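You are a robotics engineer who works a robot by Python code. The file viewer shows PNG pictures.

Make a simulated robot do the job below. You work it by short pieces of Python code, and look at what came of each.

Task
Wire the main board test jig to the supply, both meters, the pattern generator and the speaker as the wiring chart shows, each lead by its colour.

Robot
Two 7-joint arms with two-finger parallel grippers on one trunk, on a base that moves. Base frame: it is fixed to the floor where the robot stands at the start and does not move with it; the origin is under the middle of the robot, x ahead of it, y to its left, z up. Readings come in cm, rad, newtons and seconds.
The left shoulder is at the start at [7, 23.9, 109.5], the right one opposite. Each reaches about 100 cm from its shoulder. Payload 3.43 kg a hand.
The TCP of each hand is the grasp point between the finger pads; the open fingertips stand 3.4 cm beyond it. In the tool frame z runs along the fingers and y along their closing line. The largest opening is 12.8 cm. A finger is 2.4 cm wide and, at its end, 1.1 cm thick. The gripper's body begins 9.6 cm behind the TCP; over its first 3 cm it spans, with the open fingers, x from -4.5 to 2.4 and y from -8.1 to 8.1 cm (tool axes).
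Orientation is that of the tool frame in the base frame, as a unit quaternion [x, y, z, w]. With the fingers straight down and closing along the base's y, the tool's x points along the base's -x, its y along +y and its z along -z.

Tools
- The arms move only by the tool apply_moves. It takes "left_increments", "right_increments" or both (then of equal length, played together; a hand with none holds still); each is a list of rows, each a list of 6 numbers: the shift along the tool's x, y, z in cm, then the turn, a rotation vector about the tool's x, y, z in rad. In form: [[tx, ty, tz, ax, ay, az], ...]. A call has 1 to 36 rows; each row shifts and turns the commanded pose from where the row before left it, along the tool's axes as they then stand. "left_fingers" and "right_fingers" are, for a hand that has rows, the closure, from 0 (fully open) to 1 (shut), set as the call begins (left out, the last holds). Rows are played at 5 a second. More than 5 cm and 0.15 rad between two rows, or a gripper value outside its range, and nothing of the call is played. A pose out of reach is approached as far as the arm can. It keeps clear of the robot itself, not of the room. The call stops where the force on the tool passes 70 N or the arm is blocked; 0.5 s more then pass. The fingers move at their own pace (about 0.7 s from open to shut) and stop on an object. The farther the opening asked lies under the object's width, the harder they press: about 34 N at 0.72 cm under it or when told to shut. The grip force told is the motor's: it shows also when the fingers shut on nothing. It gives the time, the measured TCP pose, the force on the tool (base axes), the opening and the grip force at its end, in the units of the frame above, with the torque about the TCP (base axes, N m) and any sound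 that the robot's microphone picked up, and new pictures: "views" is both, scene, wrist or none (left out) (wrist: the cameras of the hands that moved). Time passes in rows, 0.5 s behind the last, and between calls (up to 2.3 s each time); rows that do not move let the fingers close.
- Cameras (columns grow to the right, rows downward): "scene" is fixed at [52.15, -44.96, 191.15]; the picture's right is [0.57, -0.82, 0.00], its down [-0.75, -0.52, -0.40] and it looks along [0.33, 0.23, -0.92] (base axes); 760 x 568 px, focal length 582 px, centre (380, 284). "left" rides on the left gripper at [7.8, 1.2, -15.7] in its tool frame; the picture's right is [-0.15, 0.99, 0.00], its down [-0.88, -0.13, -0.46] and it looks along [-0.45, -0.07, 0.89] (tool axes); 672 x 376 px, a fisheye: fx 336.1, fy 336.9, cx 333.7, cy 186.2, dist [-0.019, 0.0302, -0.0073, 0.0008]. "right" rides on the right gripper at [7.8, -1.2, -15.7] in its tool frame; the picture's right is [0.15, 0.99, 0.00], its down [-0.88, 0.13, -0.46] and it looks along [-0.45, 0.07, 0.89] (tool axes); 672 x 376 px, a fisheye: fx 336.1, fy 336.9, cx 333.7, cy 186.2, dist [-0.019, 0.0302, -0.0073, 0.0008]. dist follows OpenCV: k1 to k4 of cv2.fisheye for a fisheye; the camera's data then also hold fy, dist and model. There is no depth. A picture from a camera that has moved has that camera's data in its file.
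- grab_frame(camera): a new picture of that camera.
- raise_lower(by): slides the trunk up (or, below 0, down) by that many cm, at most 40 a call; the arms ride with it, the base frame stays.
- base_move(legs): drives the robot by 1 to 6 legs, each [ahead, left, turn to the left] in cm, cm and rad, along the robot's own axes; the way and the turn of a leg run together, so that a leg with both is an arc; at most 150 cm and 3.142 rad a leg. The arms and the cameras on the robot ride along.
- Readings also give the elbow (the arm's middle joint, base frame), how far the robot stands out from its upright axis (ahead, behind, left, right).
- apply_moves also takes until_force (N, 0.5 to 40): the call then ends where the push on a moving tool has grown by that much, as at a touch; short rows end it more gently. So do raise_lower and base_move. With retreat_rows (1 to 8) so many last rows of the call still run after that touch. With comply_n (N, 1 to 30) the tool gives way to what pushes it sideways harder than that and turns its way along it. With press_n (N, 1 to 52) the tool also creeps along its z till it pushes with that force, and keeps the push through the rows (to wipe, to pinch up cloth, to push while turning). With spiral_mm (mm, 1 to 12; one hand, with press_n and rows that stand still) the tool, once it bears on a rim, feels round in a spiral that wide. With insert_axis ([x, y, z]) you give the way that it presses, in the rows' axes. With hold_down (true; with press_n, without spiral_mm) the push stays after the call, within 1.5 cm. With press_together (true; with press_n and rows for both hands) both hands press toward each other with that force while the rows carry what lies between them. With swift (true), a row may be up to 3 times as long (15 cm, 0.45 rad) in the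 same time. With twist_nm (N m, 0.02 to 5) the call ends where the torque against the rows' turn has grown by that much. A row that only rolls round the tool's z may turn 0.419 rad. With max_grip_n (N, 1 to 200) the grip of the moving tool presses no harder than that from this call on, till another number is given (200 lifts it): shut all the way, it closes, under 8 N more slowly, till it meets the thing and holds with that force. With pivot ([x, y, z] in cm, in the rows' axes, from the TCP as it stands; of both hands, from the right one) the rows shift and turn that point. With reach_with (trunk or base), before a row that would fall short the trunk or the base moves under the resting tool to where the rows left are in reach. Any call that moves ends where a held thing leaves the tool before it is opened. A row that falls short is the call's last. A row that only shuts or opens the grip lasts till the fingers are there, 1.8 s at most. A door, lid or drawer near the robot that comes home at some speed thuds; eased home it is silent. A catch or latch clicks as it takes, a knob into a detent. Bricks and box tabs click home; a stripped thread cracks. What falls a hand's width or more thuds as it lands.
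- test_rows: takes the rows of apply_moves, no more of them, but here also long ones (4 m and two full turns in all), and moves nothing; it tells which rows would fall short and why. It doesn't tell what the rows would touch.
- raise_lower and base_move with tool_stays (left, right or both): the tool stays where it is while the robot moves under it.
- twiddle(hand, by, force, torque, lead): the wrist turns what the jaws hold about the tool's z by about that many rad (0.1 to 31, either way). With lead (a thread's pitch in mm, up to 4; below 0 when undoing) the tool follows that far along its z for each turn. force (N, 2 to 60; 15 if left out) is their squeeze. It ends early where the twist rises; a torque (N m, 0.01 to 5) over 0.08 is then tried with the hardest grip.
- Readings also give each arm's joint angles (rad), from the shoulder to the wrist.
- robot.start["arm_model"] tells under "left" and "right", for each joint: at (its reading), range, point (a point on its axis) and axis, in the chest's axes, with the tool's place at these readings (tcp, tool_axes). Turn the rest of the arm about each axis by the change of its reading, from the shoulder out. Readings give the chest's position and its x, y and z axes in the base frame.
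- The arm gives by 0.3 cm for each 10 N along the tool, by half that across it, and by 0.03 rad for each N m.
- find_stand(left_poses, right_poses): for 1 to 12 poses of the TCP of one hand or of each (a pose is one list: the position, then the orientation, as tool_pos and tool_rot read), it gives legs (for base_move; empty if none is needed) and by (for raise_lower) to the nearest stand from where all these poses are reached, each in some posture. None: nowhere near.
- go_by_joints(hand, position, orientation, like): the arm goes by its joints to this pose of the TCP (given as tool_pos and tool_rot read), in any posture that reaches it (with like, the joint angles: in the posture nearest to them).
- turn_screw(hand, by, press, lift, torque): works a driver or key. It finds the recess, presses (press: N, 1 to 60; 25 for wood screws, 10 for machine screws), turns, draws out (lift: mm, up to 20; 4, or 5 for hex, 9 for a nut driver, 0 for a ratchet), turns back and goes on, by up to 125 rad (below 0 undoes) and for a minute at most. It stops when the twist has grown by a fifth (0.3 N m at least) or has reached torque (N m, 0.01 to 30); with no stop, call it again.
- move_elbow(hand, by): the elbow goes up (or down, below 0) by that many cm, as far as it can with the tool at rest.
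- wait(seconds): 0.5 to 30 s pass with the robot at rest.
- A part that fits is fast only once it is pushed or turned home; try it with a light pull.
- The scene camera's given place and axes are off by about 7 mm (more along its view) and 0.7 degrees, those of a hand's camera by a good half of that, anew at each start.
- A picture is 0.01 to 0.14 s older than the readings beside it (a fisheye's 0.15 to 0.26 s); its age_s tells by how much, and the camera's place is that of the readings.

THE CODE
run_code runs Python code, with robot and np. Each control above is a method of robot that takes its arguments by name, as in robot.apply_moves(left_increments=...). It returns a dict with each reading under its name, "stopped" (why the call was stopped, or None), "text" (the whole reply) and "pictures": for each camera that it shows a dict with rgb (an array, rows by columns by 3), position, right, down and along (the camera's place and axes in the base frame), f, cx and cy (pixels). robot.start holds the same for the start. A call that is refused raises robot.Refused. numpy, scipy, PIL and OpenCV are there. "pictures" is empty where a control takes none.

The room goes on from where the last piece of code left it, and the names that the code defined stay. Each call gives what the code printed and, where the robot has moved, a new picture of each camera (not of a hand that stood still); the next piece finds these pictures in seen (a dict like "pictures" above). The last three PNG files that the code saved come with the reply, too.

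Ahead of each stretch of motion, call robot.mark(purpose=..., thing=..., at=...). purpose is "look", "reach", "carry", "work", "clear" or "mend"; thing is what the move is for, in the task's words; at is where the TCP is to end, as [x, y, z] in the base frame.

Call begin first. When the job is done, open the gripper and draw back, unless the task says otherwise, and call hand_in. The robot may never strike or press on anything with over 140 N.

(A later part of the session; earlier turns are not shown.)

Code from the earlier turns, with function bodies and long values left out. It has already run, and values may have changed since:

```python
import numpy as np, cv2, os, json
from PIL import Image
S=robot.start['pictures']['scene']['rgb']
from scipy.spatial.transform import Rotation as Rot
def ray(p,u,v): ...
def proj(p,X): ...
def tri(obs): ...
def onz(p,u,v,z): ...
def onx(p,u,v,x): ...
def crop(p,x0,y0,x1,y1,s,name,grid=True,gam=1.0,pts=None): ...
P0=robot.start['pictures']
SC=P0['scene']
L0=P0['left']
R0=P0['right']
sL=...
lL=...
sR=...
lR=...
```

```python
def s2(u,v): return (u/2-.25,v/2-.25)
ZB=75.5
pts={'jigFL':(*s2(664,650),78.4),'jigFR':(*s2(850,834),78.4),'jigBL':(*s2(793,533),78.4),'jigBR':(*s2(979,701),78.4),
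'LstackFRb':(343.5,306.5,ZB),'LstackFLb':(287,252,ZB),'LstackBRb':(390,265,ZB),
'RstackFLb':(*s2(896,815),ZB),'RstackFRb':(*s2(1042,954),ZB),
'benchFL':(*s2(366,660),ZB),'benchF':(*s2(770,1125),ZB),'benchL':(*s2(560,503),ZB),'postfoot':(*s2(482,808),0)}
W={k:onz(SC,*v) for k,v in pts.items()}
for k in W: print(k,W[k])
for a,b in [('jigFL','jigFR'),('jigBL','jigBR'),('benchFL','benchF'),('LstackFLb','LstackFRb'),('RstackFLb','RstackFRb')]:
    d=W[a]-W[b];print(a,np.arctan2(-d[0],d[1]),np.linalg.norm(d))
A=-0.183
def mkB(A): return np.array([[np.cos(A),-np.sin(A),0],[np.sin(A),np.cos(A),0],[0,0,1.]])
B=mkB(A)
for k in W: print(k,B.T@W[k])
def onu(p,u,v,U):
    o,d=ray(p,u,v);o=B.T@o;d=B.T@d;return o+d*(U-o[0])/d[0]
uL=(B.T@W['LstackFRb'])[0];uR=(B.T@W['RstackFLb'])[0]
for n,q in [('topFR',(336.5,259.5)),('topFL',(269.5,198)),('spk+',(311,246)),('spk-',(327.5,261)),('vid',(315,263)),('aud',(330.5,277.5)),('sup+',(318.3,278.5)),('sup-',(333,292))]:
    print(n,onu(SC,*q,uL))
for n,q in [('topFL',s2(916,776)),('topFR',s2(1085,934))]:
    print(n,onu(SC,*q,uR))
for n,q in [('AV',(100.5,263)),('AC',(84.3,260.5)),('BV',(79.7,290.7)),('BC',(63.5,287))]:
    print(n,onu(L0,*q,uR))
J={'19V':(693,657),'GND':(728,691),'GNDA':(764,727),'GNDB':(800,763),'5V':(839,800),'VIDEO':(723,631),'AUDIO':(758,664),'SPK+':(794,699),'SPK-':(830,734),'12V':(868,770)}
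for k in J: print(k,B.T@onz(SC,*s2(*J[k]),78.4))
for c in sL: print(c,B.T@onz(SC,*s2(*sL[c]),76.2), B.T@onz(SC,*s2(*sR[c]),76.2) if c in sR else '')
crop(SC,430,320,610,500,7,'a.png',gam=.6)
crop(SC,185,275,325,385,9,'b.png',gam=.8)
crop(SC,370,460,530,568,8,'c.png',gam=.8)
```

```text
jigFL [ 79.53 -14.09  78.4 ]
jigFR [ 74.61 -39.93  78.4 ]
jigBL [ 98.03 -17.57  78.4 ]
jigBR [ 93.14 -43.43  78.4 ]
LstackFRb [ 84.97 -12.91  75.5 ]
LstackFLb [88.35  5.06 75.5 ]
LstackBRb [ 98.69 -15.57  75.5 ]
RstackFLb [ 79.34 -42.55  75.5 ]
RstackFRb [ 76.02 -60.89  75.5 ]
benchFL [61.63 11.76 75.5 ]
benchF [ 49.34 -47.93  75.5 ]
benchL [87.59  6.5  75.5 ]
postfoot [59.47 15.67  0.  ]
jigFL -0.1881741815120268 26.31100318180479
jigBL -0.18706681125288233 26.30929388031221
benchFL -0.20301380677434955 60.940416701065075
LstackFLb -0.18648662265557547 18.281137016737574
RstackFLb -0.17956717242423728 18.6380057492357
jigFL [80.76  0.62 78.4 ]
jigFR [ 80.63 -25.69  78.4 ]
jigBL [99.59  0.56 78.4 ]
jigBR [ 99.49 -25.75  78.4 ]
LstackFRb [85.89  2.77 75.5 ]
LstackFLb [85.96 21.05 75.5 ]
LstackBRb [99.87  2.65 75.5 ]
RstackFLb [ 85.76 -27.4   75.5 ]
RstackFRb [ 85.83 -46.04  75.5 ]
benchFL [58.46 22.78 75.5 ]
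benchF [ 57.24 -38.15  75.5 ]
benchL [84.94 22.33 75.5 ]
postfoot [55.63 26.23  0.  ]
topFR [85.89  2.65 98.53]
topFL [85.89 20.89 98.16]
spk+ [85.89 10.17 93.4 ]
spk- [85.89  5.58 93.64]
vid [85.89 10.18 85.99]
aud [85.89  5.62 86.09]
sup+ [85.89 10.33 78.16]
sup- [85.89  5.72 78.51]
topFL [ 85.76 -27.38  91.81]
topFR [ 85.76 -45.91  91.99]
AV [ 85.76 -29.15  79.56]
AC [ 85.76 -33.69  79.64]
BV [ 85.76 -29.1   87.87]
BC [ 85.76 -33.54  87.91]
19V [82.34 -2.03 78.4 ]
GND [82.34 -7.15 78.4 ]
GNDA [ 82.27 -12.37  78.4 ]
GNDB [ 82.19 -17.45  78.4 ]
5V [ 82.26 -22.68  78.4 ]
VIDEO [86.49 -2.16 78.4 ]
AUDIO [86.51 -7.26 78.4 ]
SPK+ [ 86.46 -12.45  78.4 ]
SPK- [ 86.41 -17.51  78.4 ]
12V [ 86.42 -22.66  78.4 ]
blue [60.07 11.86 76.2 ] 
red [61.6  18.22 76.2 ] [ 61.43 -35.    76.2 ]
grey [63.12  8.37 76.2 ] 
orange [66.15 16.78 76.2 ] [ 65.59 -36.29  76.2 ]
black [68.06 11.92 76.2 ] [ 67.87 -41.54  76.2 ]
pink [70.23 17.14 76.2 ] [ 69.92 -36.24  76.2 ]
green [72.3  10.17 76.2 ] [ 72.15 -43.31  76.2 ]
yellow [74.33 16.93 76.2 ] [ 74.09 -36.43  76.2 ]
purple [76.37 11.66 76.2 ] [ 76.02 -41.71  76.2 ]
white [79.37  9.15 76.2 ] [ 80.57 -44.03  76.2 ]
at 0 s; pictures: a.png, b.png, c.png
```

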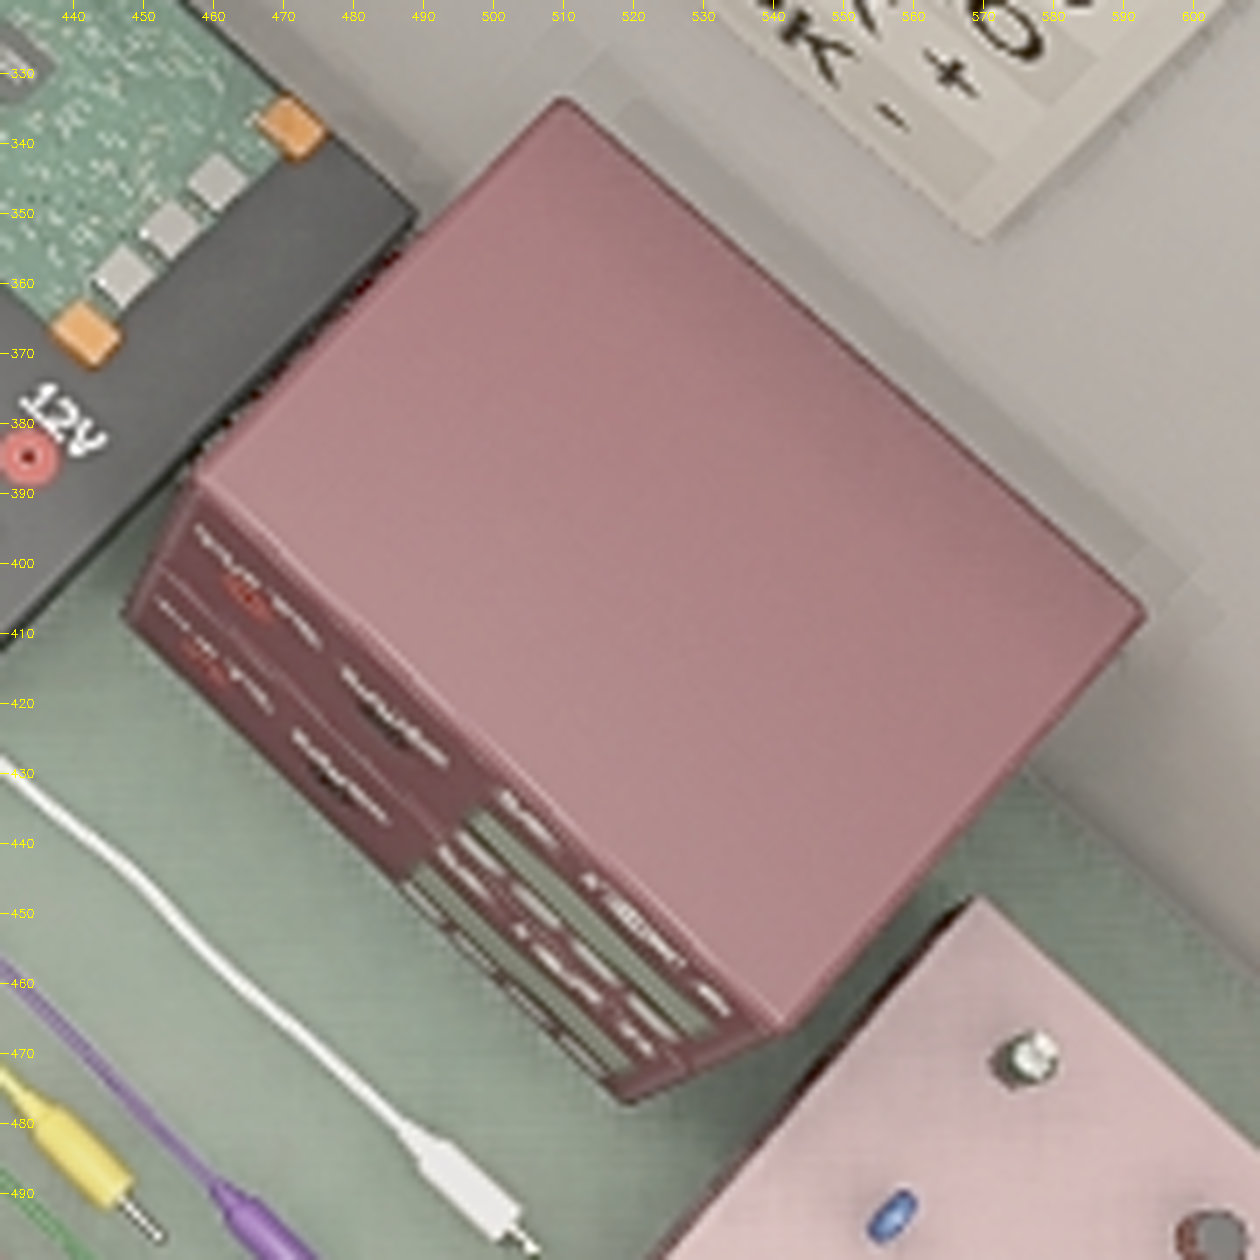

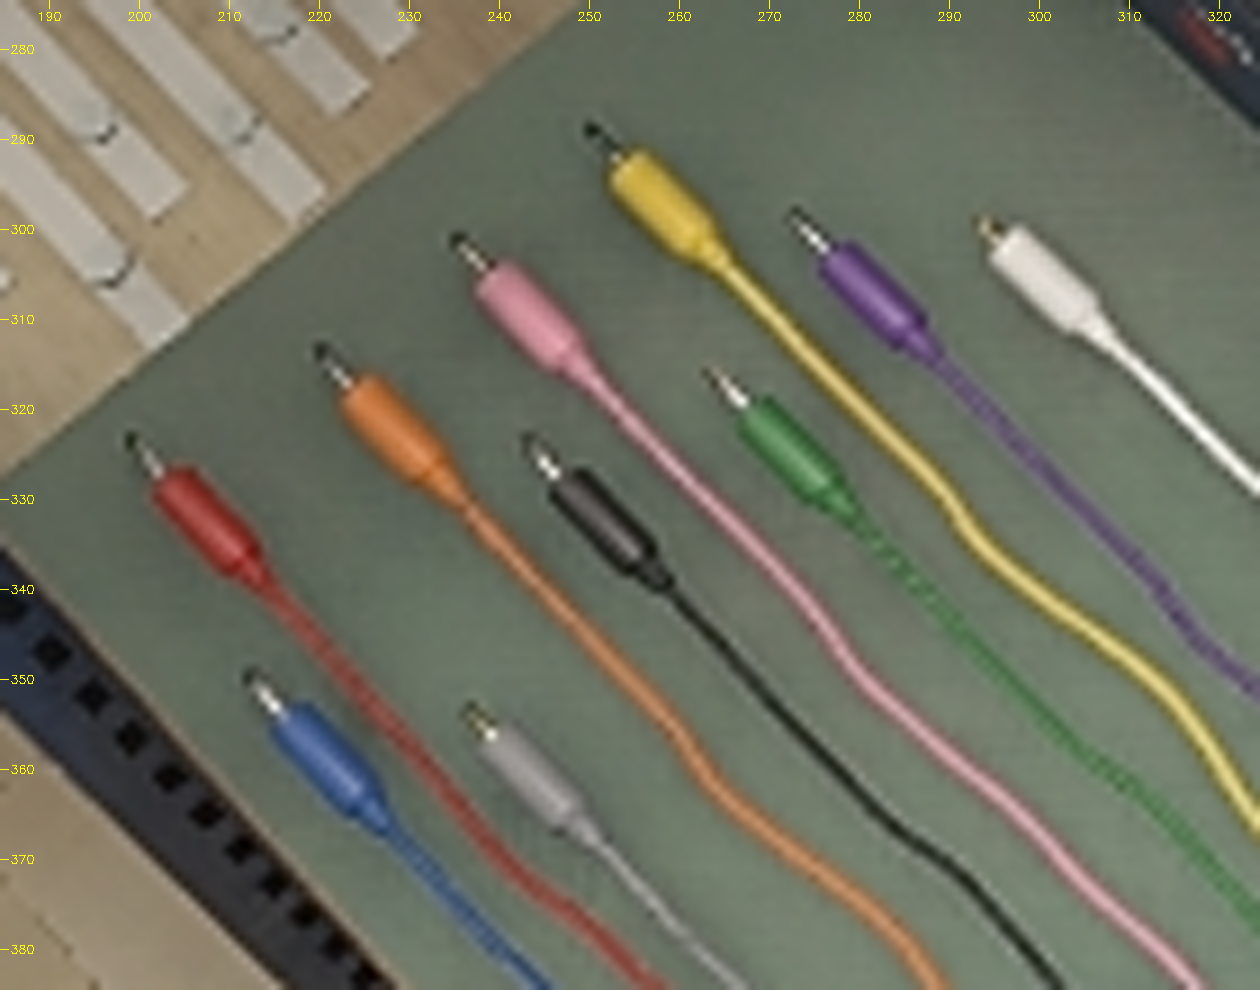

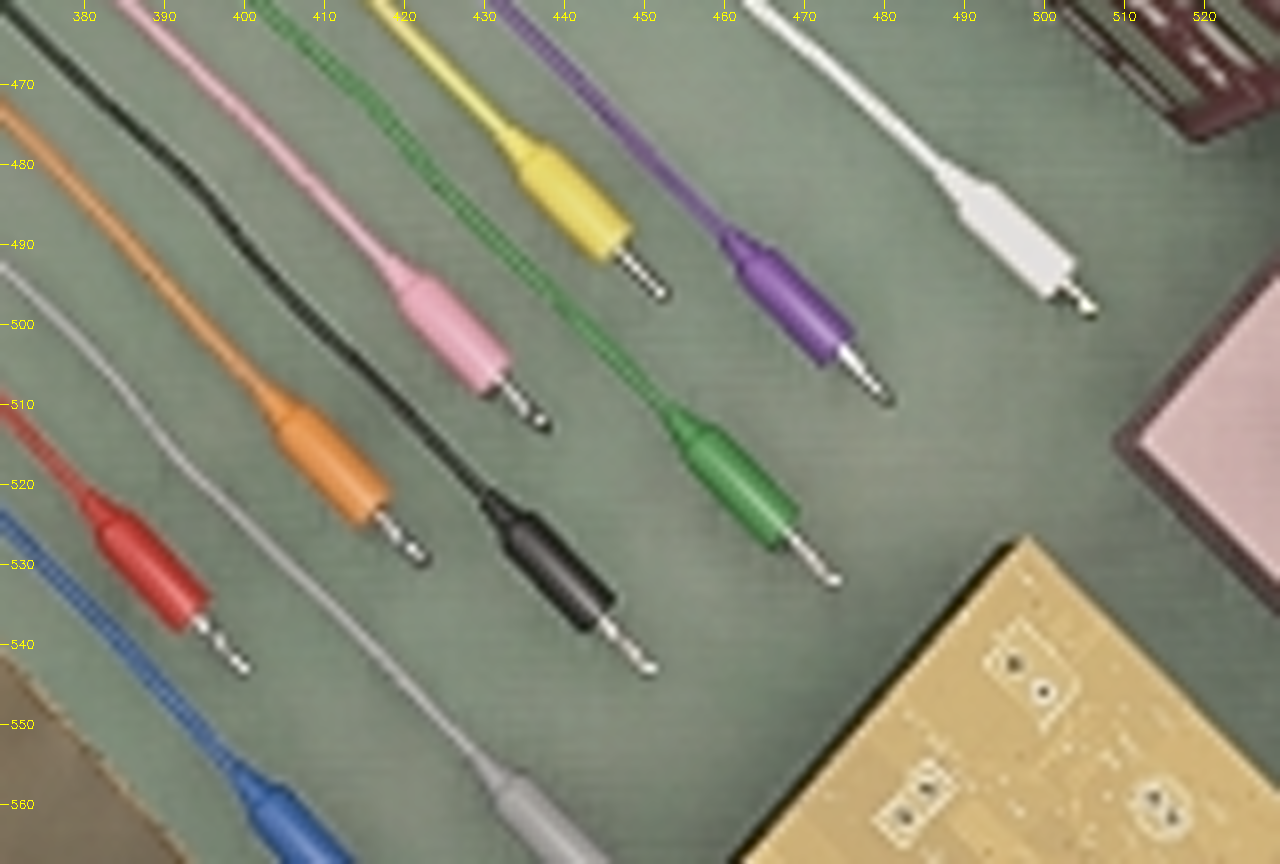

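```python
import time
def Rq(q): return Rot.from_quat(q).as_matrix()
st=robot.start
def toolcam(p,pos,q):
    R=Rq(q);c=dict(p);c['position']=R.T@(np.array(p['position'])-pos)
    for k in('right','down','along'):c[k]=R.T@np.array(p[k])
    return c
CR=toolcam(R0,np.array(st['right_tool_pos']),st['right_tool_rot']);CL=toolcam(L0,np.array(st['left_tool_pos']),st['left_tool_rot'])
np.set_printoptions(precision=3,suppress=True,linewidth=150)
for C in(CR,CL):print([C[k] for k in('position','right','down','along')])
def ony(p,u,v,y):
    o,d=ray(p,u,v);return o+d*(y-o[1])/d[1]
for q in [(33,275),(72,228),(640,320),(592,305)]:print(q,onz(CR,*q,-9.6))
for q in [(72,330),(585,290),(552,243),(95,290)]:print(q,onz(CL,*q,-9.6))
crop(R0,30,100,250,290,6,'a.png',gam=.5)
crop(R0,410,130,650,340,6,'b.png',gam=.5)
crop(SC,0,190,200,380,6,'c.png',gam=.7)
```

```text
[array([  7.671,  -1.059, -15.737]), array([0.145, 0.989, 0.   ]), array([-0.879,  0.129, -0.459]), array([-0.454,  0.066,  0.889])]
[array([  7.842,   1.202, -15.892]), array([-0.146,  0.989,  0.   ]), array([-0.88 , -0.13 , -0.456]), array([-0.451, -0.067,  0.89 ])]
(33, 275) [ -0.706 -11.025  -9.6  ]
(72, 228) [ 2.117 -7.824 -9.6  ]
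(640, 320) [-0.23  14.292 -9.6  ]
(592, 305) [ 1.121  9.357 -9.6  ]
(72, 330) [ -0.412 -11.063  -9.6  ]
(585, 290) [-0.568  8.689 -9.6  ]
(552, 243) [ 2.007  6.486 -9.6  ]
(95, 290) [ 1.976 -7.708 -9.6  ]
at 0 s; pictures: a.png, b.png, c.png
```

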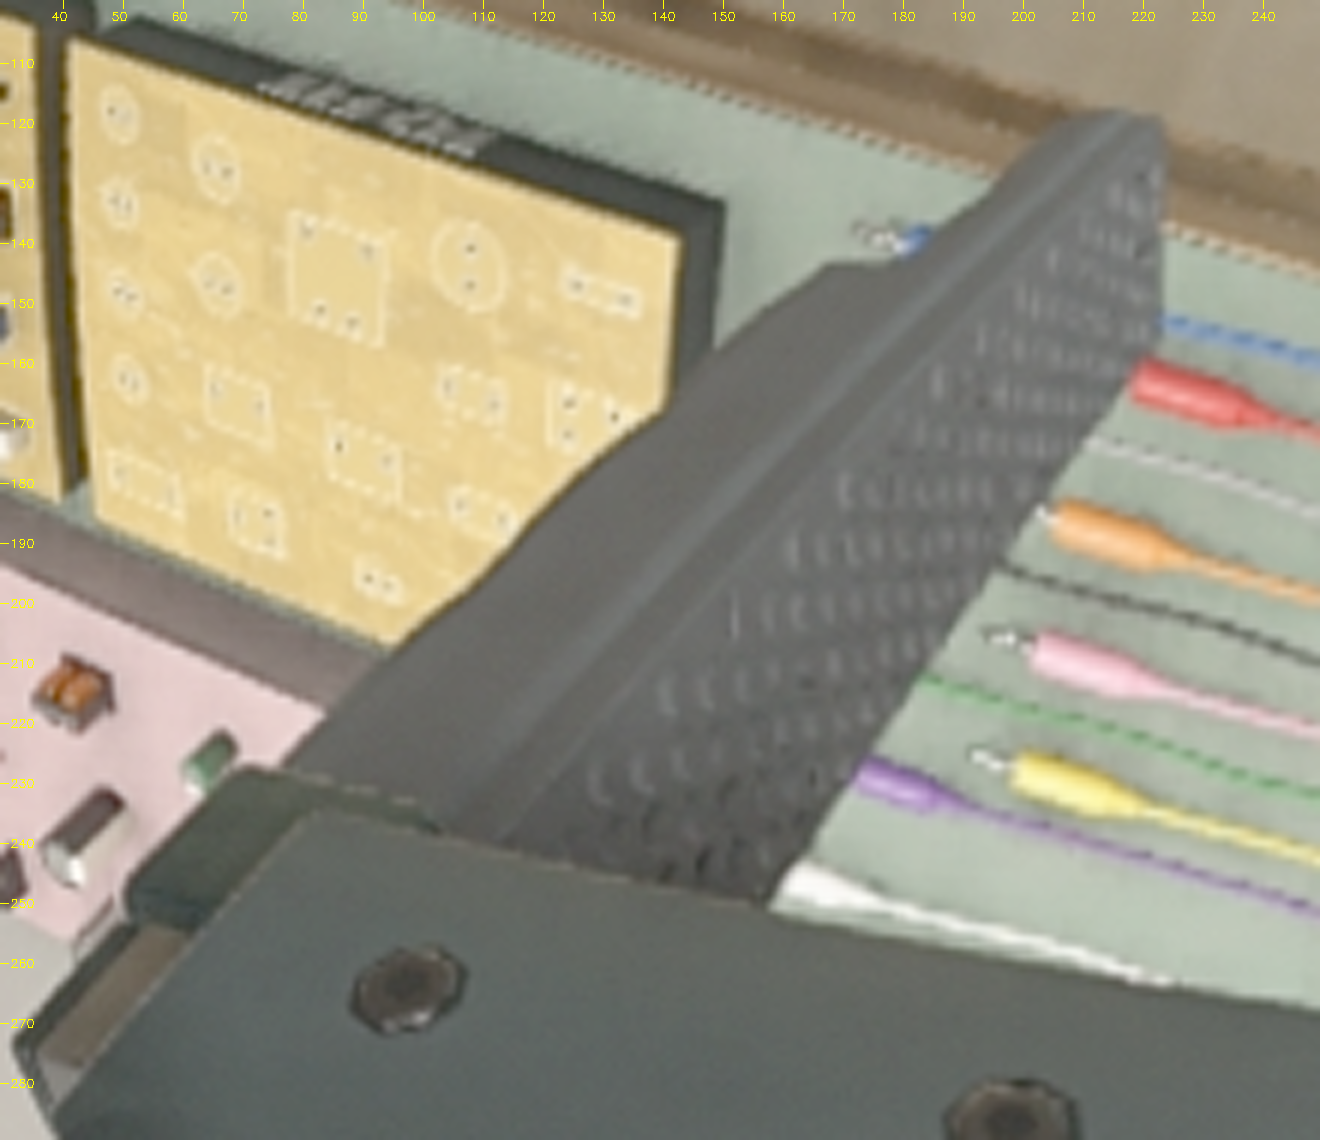

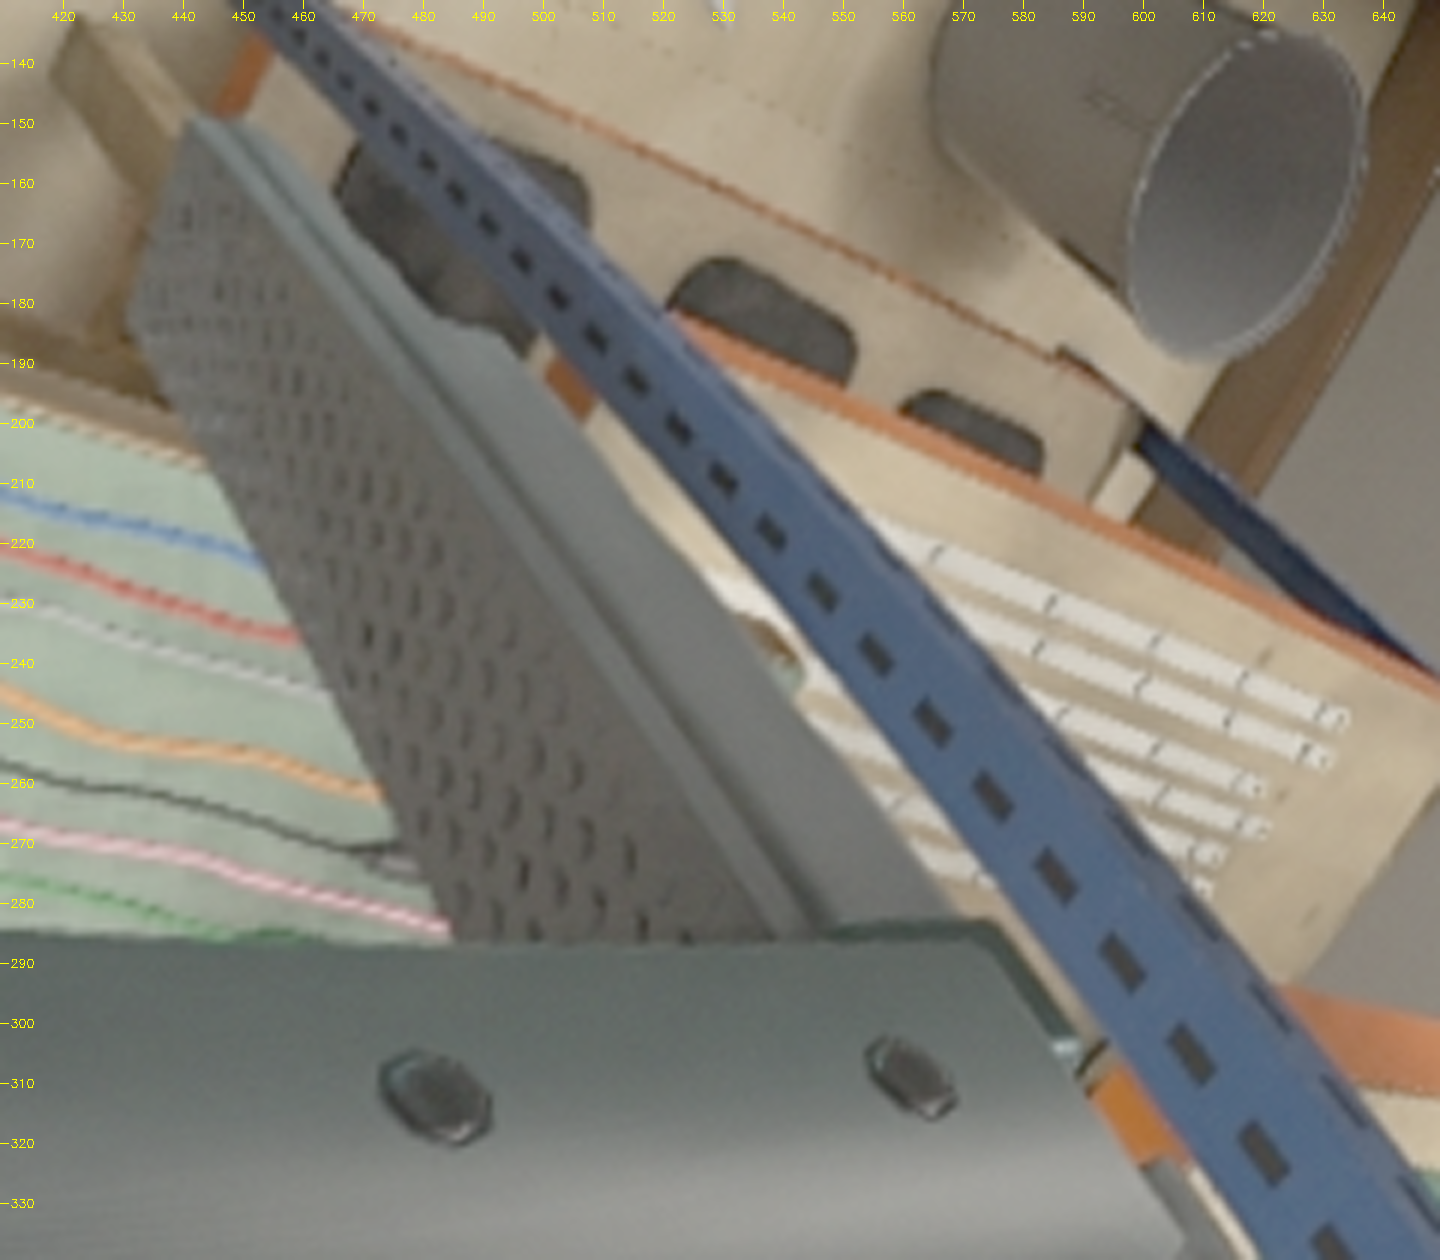

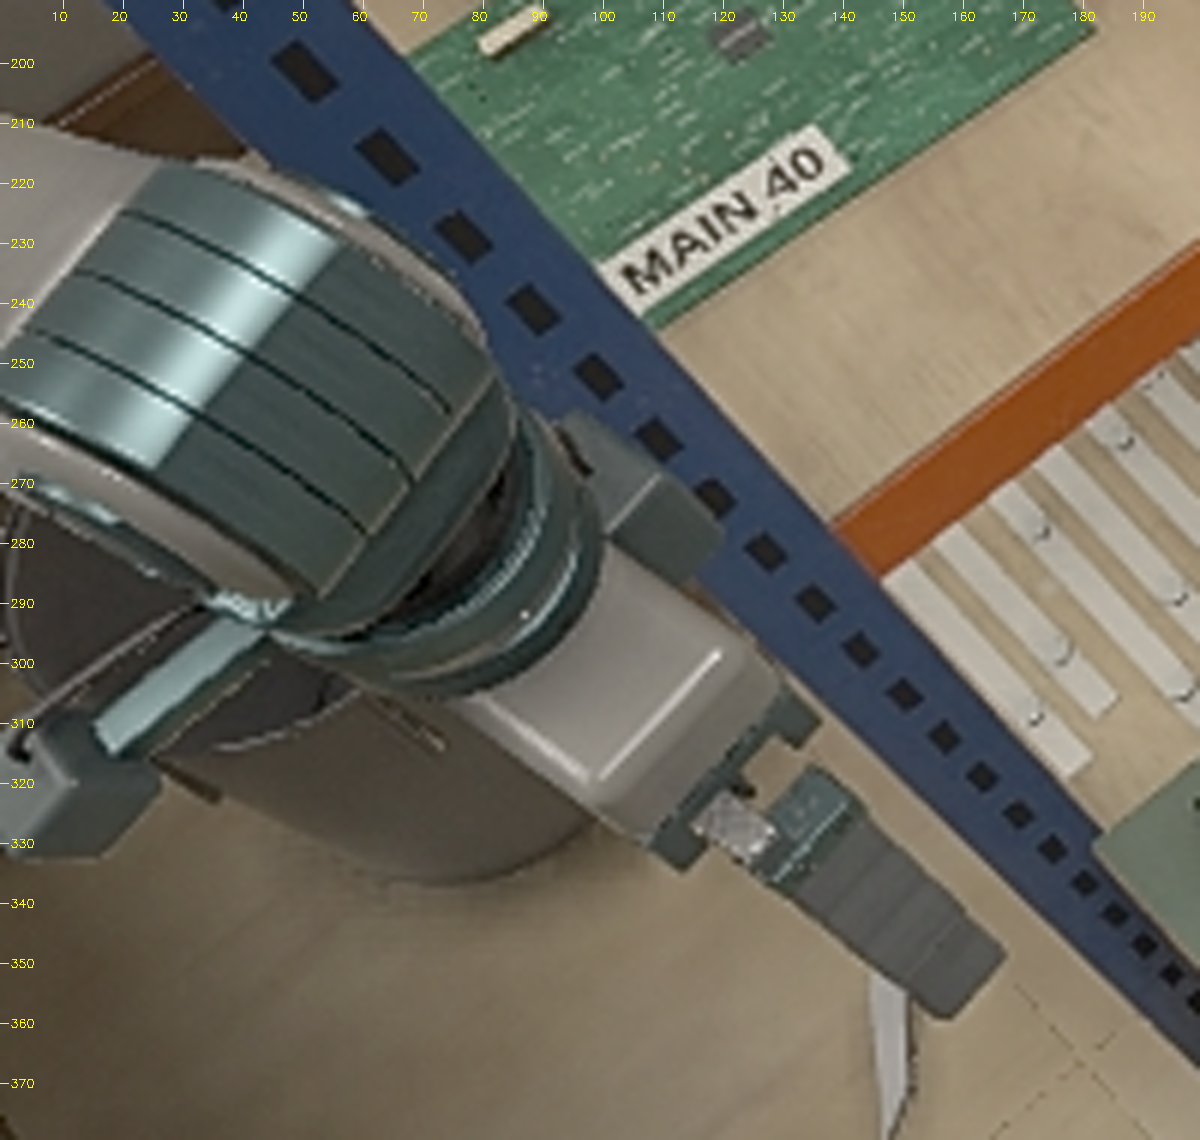

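```python
for q in [(223.5,122),(223,155),(158,250),(112,237),(190,200),(168,176)]:print(q,ony(CR,*q,-6.4))
for q in [(441,149.5),(430.5,182),(485,286),(538,285),(460,235),(490,217)]:print(q,ony(CR,*q,6.4))
AM=st['arm_model']
def fk_chest(h,q,full=False):
    m=AM[h];R=np.eye(3);t=np.zeros(3);P=[];Ax=[]
    for i in range(7):
        a=np.array(m['axis'][i]);a=a/np.linalg.norm(a);p=np.array(m['point'][i])
        P.append(R@p+t);Ax.append(R@a)
        Ri=Rot.from_rotvec(a*(q[i]-m['at'][i])).as_matrix()
        t=R@(p-Ri@p)+t;R=R@Ri
    T=R@np.array(m['tcp'])+t;RT=R@np.array(m['tool_axes']).T
    return (T,RT,np.array(P),np.array(Ax)) if full else (T,RT)
CH=(np.array(st['chest position']),np.array(st['chest axes']).T)
def fk(h,q,CH_=None):
    c,Rc=CH_ or CH
    T,RT,P,Ax=fk_chest(h,q,True);return Rc@T+c,Rc@RT,P@Rc.T+c,Ax@Rc.T
def ik(h,pos,R,q0,w=0.02,CH_=None,it=60):
    q=np.array(q0,float);rg=np.array(AM[h]['range'])
    for _ in range(it):
        T,RT,P,Ax=fk(h,q,CH_)
        e=np.r_[(pos-T)/30,Rot.from_matrix(R@RT.T).as_rotvec()]
        if np.linalg.norm(e)<1e-4:break
        Jm=np.vstack([np.cross(Ax,T-P).T/30,Ax.T])
        dq=Jm.T@np.linalg.solve(Jm@Jm.T+1e-4*np.eye(6),e)
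        n=np.abs(dq).max()
        if n>.3:dq*=.3/n
        q=np.clip(q+dq,rg[:,0]+.03,rg[:,1]-.03)
    return q,np.linalg.norm(e)
for h in('left','right'):
    T,RT,P,Ax=fk(h,st[h+'_joint angles']);print(T,st[h+'_tool_pos'],P)
A=-0.187;B=mkB(A)
Zv=np.array([0,0,1.])
def Rhand(yaw,pitch,typ='A'):
    # bench frame: fingers point to azimuth yaw (0=+u, pi/2=+v), pitch below level; A: camera on top, B: camera below
    h=np.array([np.cos(yaw),np.sin(yaw),0]);z=np.cos(pitch)*h-np.sin(pitch)*Zv
    x=np.sin(pitch)*h+np.cos(pitch)*Zv
    if typ=='B':x=-x
    return B@np.column_stack([x,np.cross(z,x),z])
d45=np.pi/4
tests={'horizL':([84,10,78.5],Rhand(0,d45)),'horizLtop':([84,10,93.5],Rhand(0,d45)),'horizR':([84,-33,79.5],Rhand(0,d45)),'jig':([84,-12,81],Rhand(0,d45)),
'LA_w':([79,8,78],Rhand(np.pi/2,d45)),'LA_r':([61,16,78],Rhand(np.pi/2,d45)),'LB_y':([74,15,78],Rhand(np.pi/2,d45,'B')),'LB_b':([60,10,78],Rhand(np.pi/2,d45,'B')),
'RA_y':([74,-35,78],Rhand(-np.pi/2,d45)),'RA_b':([59,-39,78],Rhand(-np.pi/2,d45)),'RB_w':([80,-42,78],Rhand(-np.pi/2,d45,'B')),'RB_r':([61,-33,78],Rhand(-np.pi/2,d45,'B'))}
rng=np.random.default_rng(0)
np.set_printoptions(precision=2,suppress=True,linewidth=170)
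for k,(p,R) in tests.items():
    sols=[]
    for i in range(25):
        rg=np.array(AM['right']['range']);q,e=ik('right',B@np.array(p,float),R,rng.uniform(rg[:,0],rg[:,1]))
        if e<1e-3:sols.append(q)
    print(k,len(sols))
    sols.sort(key=lambda q:fk('right',q)[2][3][2])
    for q in sols[::max(1,len(sols)//5)]:print('   ',q,B.T@fk('right',q)[2][3])
```

```text
(223.5, 122) [ 1.871 -6.4    1.638]
(223, 155) [-0.143 -6.4    1.675]
(158, 250) [-0.294 -6.4   -7.054]
(112, 237) [ 2.039 -6.4   -9.483]
(190, 200) [-0.17  -6.4   -3.546]
(168, 176) [ 1.976 -6.4   -5.503]
(441, 149.5) [1.683 6.4   2.703]
(430.5, 182) [-0.644  6.4    2.899]
(485, 286) [-0.599  6.4   -6.643]
(538, 285) [ 1.763  6.4   -9.167]
(460, 235) [-0.57  6.4  -3.03]
(490, 217) [ 1.645  6.4   -4.866]
[ 55.272   6.226 105.67 ] [55.72, 6.05, 105.25] [[  7.     16.45  109.602]
 [  7.     24.07  109.601]
 [ 18.87   28.689 111.344]
 [ 47.496  36.609 116.64 ]
 [ 52.082  27.354 121.104]
 [ 55.197   6.204 129.27 ]
 [ 55.217   6.208 123.77 ]]
[ 40.785 -31.907 103.526] [41.14, -32.25, 103.19] [[  7.    -16.2   109.607]
 [  7.    -23.82  109.608]
 [ 13.223 -35.073 109.672]
 [ 30.08  -60.006 111.657]
 [ 35.348 -51.902 117.425]
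 [ 40.731 -31.879 127.127]
 [ 40.736 -31.886 121.627]]
horizL 4
    [ 0.77 -0.29 -0.15  1.25 -0.43 -1.33 -2.74] [39.15 -3.77 82.49]
    [ 0.77 -0.33 -0.09  1.25  2.66  1.31  0.36] [38.53 -2.59 82.69]
    [ 0.76 -0.37 -0.02  1.25 -0.53 -1.28 -2.83] [37.81 -1.21 83.02]
    [ 0.97  0.08 -0.86  1.25  0.11 -1.42 -2.2 ] [ 47.55 -16.29  87.27]
horizLtop 11
    [ 0.99 -0.24 -0.24  1.33  2.83  1.63  0.41] [44.87 -4.43 89.42]
    [ 0.97 -0.37 -0.05  1.33  2.66  1.57  0.27] [42.5  -0.31 89.65]
    [ 1.21  0.11 -0.89  1.33 -2.83  1.63  0.94] [ 51.83 -16.71  96.38]
    [ 1.33  0.19 -1.13  1.33 -2.64  1.56  1.1 ] [ 53.27 -19.3  100.81]
    [ 1.35  0.2  -1.16  1.33 -2.61  1.54  1.13] [ 53.44 -19.61 101.55]
    [ 1.72  0.23 -1.81  1.33  0.97 -1.23 -1.68] [ 53.9  -20.67 115.07]
horizR 15
    [ 0.63  0.21  0.32  1.59  0.12 -1.47  2.97] [ 39.65 -27.    77.68]
    [ 0.71  0.84 -0.55  1.59 -2.54  1.18  0.6 ] [ 38.14 -48.42  88.78]
    [ 1.37 -0.31  1.64  1.59 -0.61 -1.16  1.82] [ 49.58  -4.6  100.96]
    [ 1.78  0.96 -2.28  1.59 -2.39  0.63  1.42] [ 43.61 -50.23 113.08]
    [ 1.79 -0.14  2.3   1.59  2.38  0.79 -1.85] [ 52.16 -10.93 116.85]
jig 17
    [ 0.7  -0.21  0.27  1.61  2.83  1.45 -0.13] [38.96 -8.71 79.57]
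    [ 0.83  0.48 -0.65  1.61 -2.83  1.45  0.76] [ 44.73 -33.93  85.33]
    [ 1.03  0.63 -1.04  1.61  0.48 -1.34 -2.12] [ 47.09 -38.61  92.48]
    [ 1.27  0.69 -1.42  1.61 -2.54  1.21  1.24] [ 48.91 -40.31  99.58]
    [ 1.47  0.69 -1.74  1.61 -2.46  1.09  1.41] [ 50.13 -40.05 105.55]
    [ 1.88  0.49 -2.47  1.61  0.79 -0.75 -1.27] [ 51.76 -33.   119.17]
LA_w 10
    [ 0.94  0.09 -0.22  0.99  0.98 -1.58  2.03] [ 47.59 -18.5   86.87]
    [ 0.95  0.12 -0.29  0.99  1.04 -1.55  2.05] [ 47.87 -19.56  87.18]
    [ 1.05 -0.32  0.77  0.99 -0.01 -1.84  1.55] [45.68 -4.12 91.12]
    [ 1.33  0.42 -1.5   0.99 -1.06  0.95 -1.09] [ 52.61 -29.13 100.07]
    [ 1.59  0.36 -2.16  0.99  2.83 -0.75  1.72] [ 54.02 -26.68 108.7 ]
LA_r 10
    [ 0.6  -0.   -0.32  1.69 -2.28  1.7  -0.7 ] [ 37.4  -16.09  76.  ]
    [ 0.76  0.28 -0.71  1.69 -2.01  1.37 -0.49] [ 43.16 -25.95  81.03]
    [ 1.45  0.49 -1.8   1.69 -1.49  0.53 -0.3 ] [ 52.76 -32.06 104.24]
    [ 1.77  0.34 -2.31  1.69 -0.65  0.16 -0.88] [ 53.66 -26.36 115.45]
    [ 1.79  0.32 -2.34  1.69  2.7  -0.14  2.07] [ 53.61 -25.68 116.24]
LB_y 7
    [ 0.84 -0.09 -0.1   1.17 -2.39  1.67  2.1 ] [ 43.76 -11.79  83.4 ]
    [ 0.87 -0.33  0.35  1.17 -2.83  1.82  1.83] [41.51 -3.4  85.44]
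    [ 1.2   0.37 -1.28  1.17  1.73 -0.97 -0.8 ] [ 51.67 -27.08  95.73]
    [ 1.34  0.38 -1.55  1.17 -1.17  0.81  2.29] [ 52.88 -27.52 100.21]
    [ 1.46  0.37 -1.8   1.17 -0.91  0.69  2.18] [ 53.68 -26.94 104.35]
    [ 1.64  0.29 -2.2   1.17 -0.33  0.55  1.85] [ 54.22 -24.03 110.61]
    [ 1.75  0.19 -2.48  1.17  0.2   0.54  1.5 ] [ 53.97 -20.43 114.47]
LB_b 8
    [ 0.51 -0.15 -0.01  1.8  -2.44  1.98  2.23] [ 33.42 -11.49  74.33]
    [ 0.59  0.22 -0.42  1.8  -2.09  1.61  2.53] [ 38.42 -25.25  76.42]
    [ 0.65  0.32 -0.55  1.8   1.13 -1.49 -0.54] [ 40.13 -28.72  78.44]
    [ 0.69  0.38 -0.63  1.8   1.18 -1.41 -0.51] [ 41.22 -30.68  79.98]
    [ 0.72  0.41 -0.69  1.8  -1.93  1.36  2.65] [ 41.9  -31.79  81.03]
    [ 0.81  0.5  -0.86  1.8   1.29 -1.22 -0.44] [ 43.85 -34.62  84.5 ]
    [ 0.82  0.5  -0.87  1.8   1.29 -1.21 -0.44] [ 43.92 -34.71  84.63]
    [ 1.89  0.36 -2.53  1.8  -2.48 -0.15 -2.18] [ 52.61 -28.04 119.86]
RA_y 6
    [ 0.91 -0.27  0.72  1.33  1.7   1.52  1.03] [43.56 -6.5  85.89]
    [ 0.98 -0.33  0.88  1.33  1.58  1.41  1.02] [43.98 -4.12 88.27]
    [ 1.39  0.7  -1.68  1.33  0.96 -1.91 -0.76] [ 49.7  -40.28 103.14]
    [ 1.54  0.67 -1.96  1.33 -2.    1.78  2.45] [ 50.65 -39.23 107.4 ]
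    [ 1.8  -0.22  2.54  1.33 -0.2   0.71  1.92] [ 50.93  -7.1  116.74]
    [ 1.8  -0.22  2.54  1.33 -0.2   0.71  1.92] [ 50.93  -7.1  116.74]
RA_b 6
    [ 0.48 -0.03  0.29  1.91 -1.08 -1.98 -2.29] [ 33.44 -17.5   73.06]
    [ 0.48 -0.03  0.29  1.91  2.07  1.98  0.85] [ 33.44 -17.49  73.07]
    [ 0.67 -0.37  0.7   1.91  1.79  1.53  0.68] [35.41 -3.71 79.16]
    [ 0.67 -0.37  0.7   1.91  1.79  1.53  0.68] [35.42 -3.71 79.17]
    [ 1.83  0.84 -2.39  1.91  1.27 -1.68 -0.29] [ 46.42 -46.29 114.97]
    [ 1.9  -0.32  2.52  1.91  2.83 -0.26 -1.07] [ 48.32  -3.15 120.43]
RB_w 12
    [ 0.91  0.15  0.23  1.   -0.89 -1.75  1.25] [ 47.38 -22.33  86.26]
    [ 1.01 -0.05  0.68  1.   -1.33 -1.5   1.13] [ 48.26 -15.21  88.8 ]
    [ 1.29  0.66 -1.42  1.    0.71 -1.82  2.05] [ 49.59 -39.11 100.03]
    [ 1.3   0.67 -1.46  1.    0.75 -1.81  2.07] [ 49.7  -39.15 100.56]
    [ 1.48  0.65 -1.88  1.   -2.09  1.67 -0.96] [ 50.81 -38.5  105.53]
    [ 1.72  0.5  -2.54  1.   -1.6   1.37 -0.88] [ 52.57 -33.72 112.58]
RB_r 7
    [ 0.53 -0.12  0.23  1.83 -1.16 -1.98  0.92] [ 34.16 -13.12  74.35]
    [ 0.53 -0.14  0.24  1.83 -1.17 -1.96  0.91] [ 34.14 -12.59  74.47]
    [ 0.63 -0.37  0.52  1.83  1.77  1.66 -2.32] [34.27 -3.48 78.43]
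    [ 1.55  0.81 -1.97  1.83 -1.94  1.93 -0.33] [ 47.89 -44.57 107.82]
    [ 1.73  0.73 -2.24  1.83 -1.82  1.75 -0.27] [ 49.17 -42.13 113.03]
    [ 1.76  0.72 -2.28  1.83 -1.8   1.73 -0.26] [ 49.33 -41.67 113.77]
    [ 1.89  0.6  -2.53  1.83 -1.69  1.53 -0.23] [ 50.33 -37.67 118.63]
at 0 s; pictures: none, as the robot has not moved
```

```python
from scipy.spatial.transform import Slerp
from scipy.interpolate import CubicSpline, PchipInterpolator
import pickle
last=dict(st); SHOTS=[]
def pose(h='right'): return np.array(last[h+'_tool_pos']),Rq(last[h+'_tool_rot'])
def b2w(p): return B@np.array(p,float)
def w2b(p): return B.T@np.array(p,float)
def rows_from(p,R,poses):
    rows=[]
    for p2,R2 in poses:
        rows.append([*map(float,R.T@(p2-p)),*map(float,Rot.from_matrix(R.T@R2).as_rotvec())]);p,R=p2,R2
    return rows
TIP=np.array([0,0,3.0])
def spline(p,R,wps,vmax=3.6,wmax=.125,n=None,ease=True):
    # smooth path of the fingertip point through waypoints [(tcp,R),...]
    Ps=np.array([p+R@TIP]+[a+b@TIP for a,b in wps]);Rs=Rot.from_matrix([R]+[b for a,b in wps])
    seg=np.maximum(np.linalg.norm(np.diff(Ps,axis=0),axis=1)/vmax,(Rs[:-1].inv()*Rs[1:]).magnitude()/wmax)+1e-3
    s=np.r_[0,np.cumsum(seg)];Pb=Ps@B
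    f=PchipInterpolator(s,Pb) if len(s)>2 else (lambda t:Pb[0]+np.outer(t/s[-1],Pb[1]-Pb[0]))
    sl=Slerp(s,Rs);N=n or max(2,int(np.ceil(s[-1]+(1.5 if ease else 0))))
    while True:
        w=np.ones(N)
        if ease and N>=4: w[0]=.55;w[-1]=.35;w[-2]=.75
        t=np.minimum(np.cumsum(w)/w.sum()*s[-1],s[-1]);RR=sl(t).as_matrix();PP=f(t)@B.T
        poses=[(PP[i]-RR[i]@TIP,RR[i]) for i in range(N)];rows=np.array(rows_from(p,R,poses))
        if np.linalg.norm(rows[:,:3],axis=1).max()<4.9 and np.linalg.norm(rows[:,3:],axis=1).max()<.147:return poses
        N+=1
def show(r,h='right'):
    p=np.array(r[h+'_tool_pos']);R=B.T@Rq(r[h+'_tool_rot'])
    print(f"t={r['time_s']} stop={r['stopped']} {h} tcpB={w2b(p)} zB={R[:,2]} F={w2b(r[h+'_force'])} gap={r[h+'_finger_gap']} grip={r[h+'_gripper_force']} q={np.array(r[h+'_joint angles'])} elbB={w2b(r[h+'_elbow'])}")
    ex=[l for l in r['text'].split('\n') if not any(l.startswith(k) for k in('time_s','left_','right_','trunk travel','robot x','stands out','chest'))]
    if ex:print('  ',' | '.join(ex))
def keep(r,tag=''):
    global last
    last={**last,**r}
    for c,p in r.get('pictures',{}).items():
        d=dict(p);d['cam']=c;d['tag']=tag
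        if c!='scene': d['tp']=np.array(last[c+'_tool_pos']);d['tR']=Rq(last[c+'_tool_rot'])
        SHOTS.append(d);print('  shot',len(SHOTS)-1,c,tag)
    return r
keep(st,'start')
TH=np.radians(40);RB_=.65
def plug_in_tool(typ,th=TH,d=2.0,c=.1):
    s=1 if typ=='A' else -1
    C=np.array([-1.2*s,0,3.4]);p=np.array([s*np.sin(th),0,np.cos(th)]);n=np.array([s*np.cos(th),0,-np.sin(th)])
    return C+n*(RB_-c)+p*d,p
def at(Fb,R,Ft): return (b2w(Fb)-R@Ft,R)
FA,pA=plug_in_tool('A');FB,pB=plug_in_tool('B');print(FA,pA,FB,pB)
for q in [(506,498.5),(502,494),(490.3,483),(293.8,299),(296,301.3),(305.5,310.5)]:print(w2b(onz(SC,*q,76.2)))
for q in [(550,40),(671,60)]: print('table leg',w2b(onz(R0,*q,0)))
Rh=Rhand(0,TH);Rj=Rhand(0,np.pi/2-TH);H=np.pi/2
def RL(t,psi=0):return Rhand(H-psi,TH,t)
def RR(t,psi=0):return Rhand(-H+psi,TH,t)
def test(seq):
    p,R=pose();rows=rows_from(p,R,seq);r=robot.test_rows(right_increments=rows);print(r['text'])
test([at([80.6,-45.5,76.2],RR('B',.38),FB),at([86.5,-2.2,78.6],Rj,FB),at([79.4,10.6,76.2],RL('A',.35),FA),at([85.8,10.2,86],Rh,FA),at([61.5,-36.5,76.2],RR('B'),FB)])
test([at([61.5,-36.5,76.2],RR('B'),FB),at([82.3,-2.2,78.6],Rj,FB),at([61.6,19.7,76.2],RL('A'),FA),at([85.8,10.2,78.5],Rh,FA),at([60,13.4,76.2],RL('B'),FB),at([82.3,-12.4,78.6],Rj,FB),at([59.4,-43,76.2],RR('A'),FA)])
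```

```text
shot 0 scene start
  shot 1 right start
  shot 2 left start
[0.51 0.   4.58] [0.64 0.   0.77] [-0.51  0.    4.58] [-0.64  0.    0.77]
[ 80.93 -46.17  76.2 ]
[ 81.01 -45.13  76.2 ]
[ 80.93 -42.33  76.2 ]
[79.38 11.59 76.2 ]
[79.36 10.86 76.2 ]
[79.4   7.88 76.2 ]
table leg [ 7.98 53.09  0.  ]
table leg [-26.43 131.51   0.  ]
every row is in reach
every row is in reach
at 0 s; pictures: scene
```

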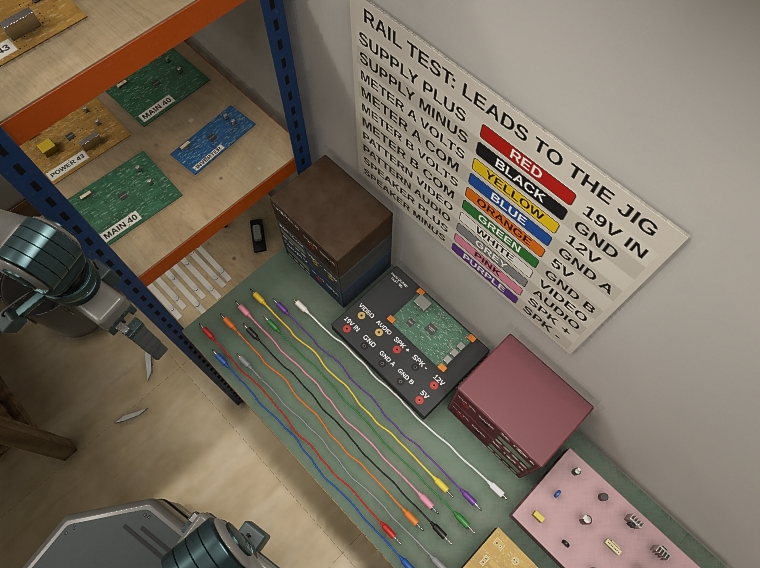

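```python
crop(R0,480,0,672,200,5,'a.png',gam=.5)
crop(SC,0,280,260,568,4,'b.png',gam=.6)
for tcp,yaw,pit in [([42,20,103],-.3,1.25),([43,18,100],-.5,1.1),([44,16,98],-.5,1.0),([40,18,100],-.5,1.2)]:
    R=Rhand(yaw,pit,'B');p0,R0_=pose('left');q=np.array(st['left_joint angles'])
    for pp,RRr in spline(p0,R0_,[(b2w(tcp),R)]): q,e=ik('left',pp,RRr,q)
    T,RT,P,Ax=fk('left',q);print(tcp,q,e,'elbow',w2b(P[3]),'wrist',w2b(P[5]),'cam',w2b(T+RT@[7.8,1.2,-15.7]))
```

```text
[42, 20, 103] [ 1.64  0.62 -1.09  2.36 -1.46  1.79 -1.9 ] 1.3481610493622312e-07 elbow [ 33.85  53.94 113.78] wrist [ 34.89  22.21 125.39] cam [ 30.55  24.8  115.44]
[43, 18, 100] [ 1.54  0.66 -1.1   2.45 -1.66  1.66 -2.08] 2.347674019746597e-07 elbow [ 33.03  55.1  110.  ] wrist [ 33.6   23.14 121.03] cam [ 31.22  25.8  110.45]
[44, 16, 98] [ 1.5   0.64 -1.16  2.48 -1.83  1.6  -2.03] 0.021342922739734555 elbow [ 33.55  54.53 108.22] wrist [ 33.27  22.15 117.96] cam [ 31.76  24.24 107.1 ]
[40, 18, 100] [ 1.57  0.63 -1.09  2.47 -1.54  1.72 -2.01] 1.316143926265862e-07 elbow [ 33.97  54.07 111.08] wrist [ 32.49  22.11 121.99] cam [ 29.2   25.27 111.81]
at 0 s; pictures: a.png, b.png
```

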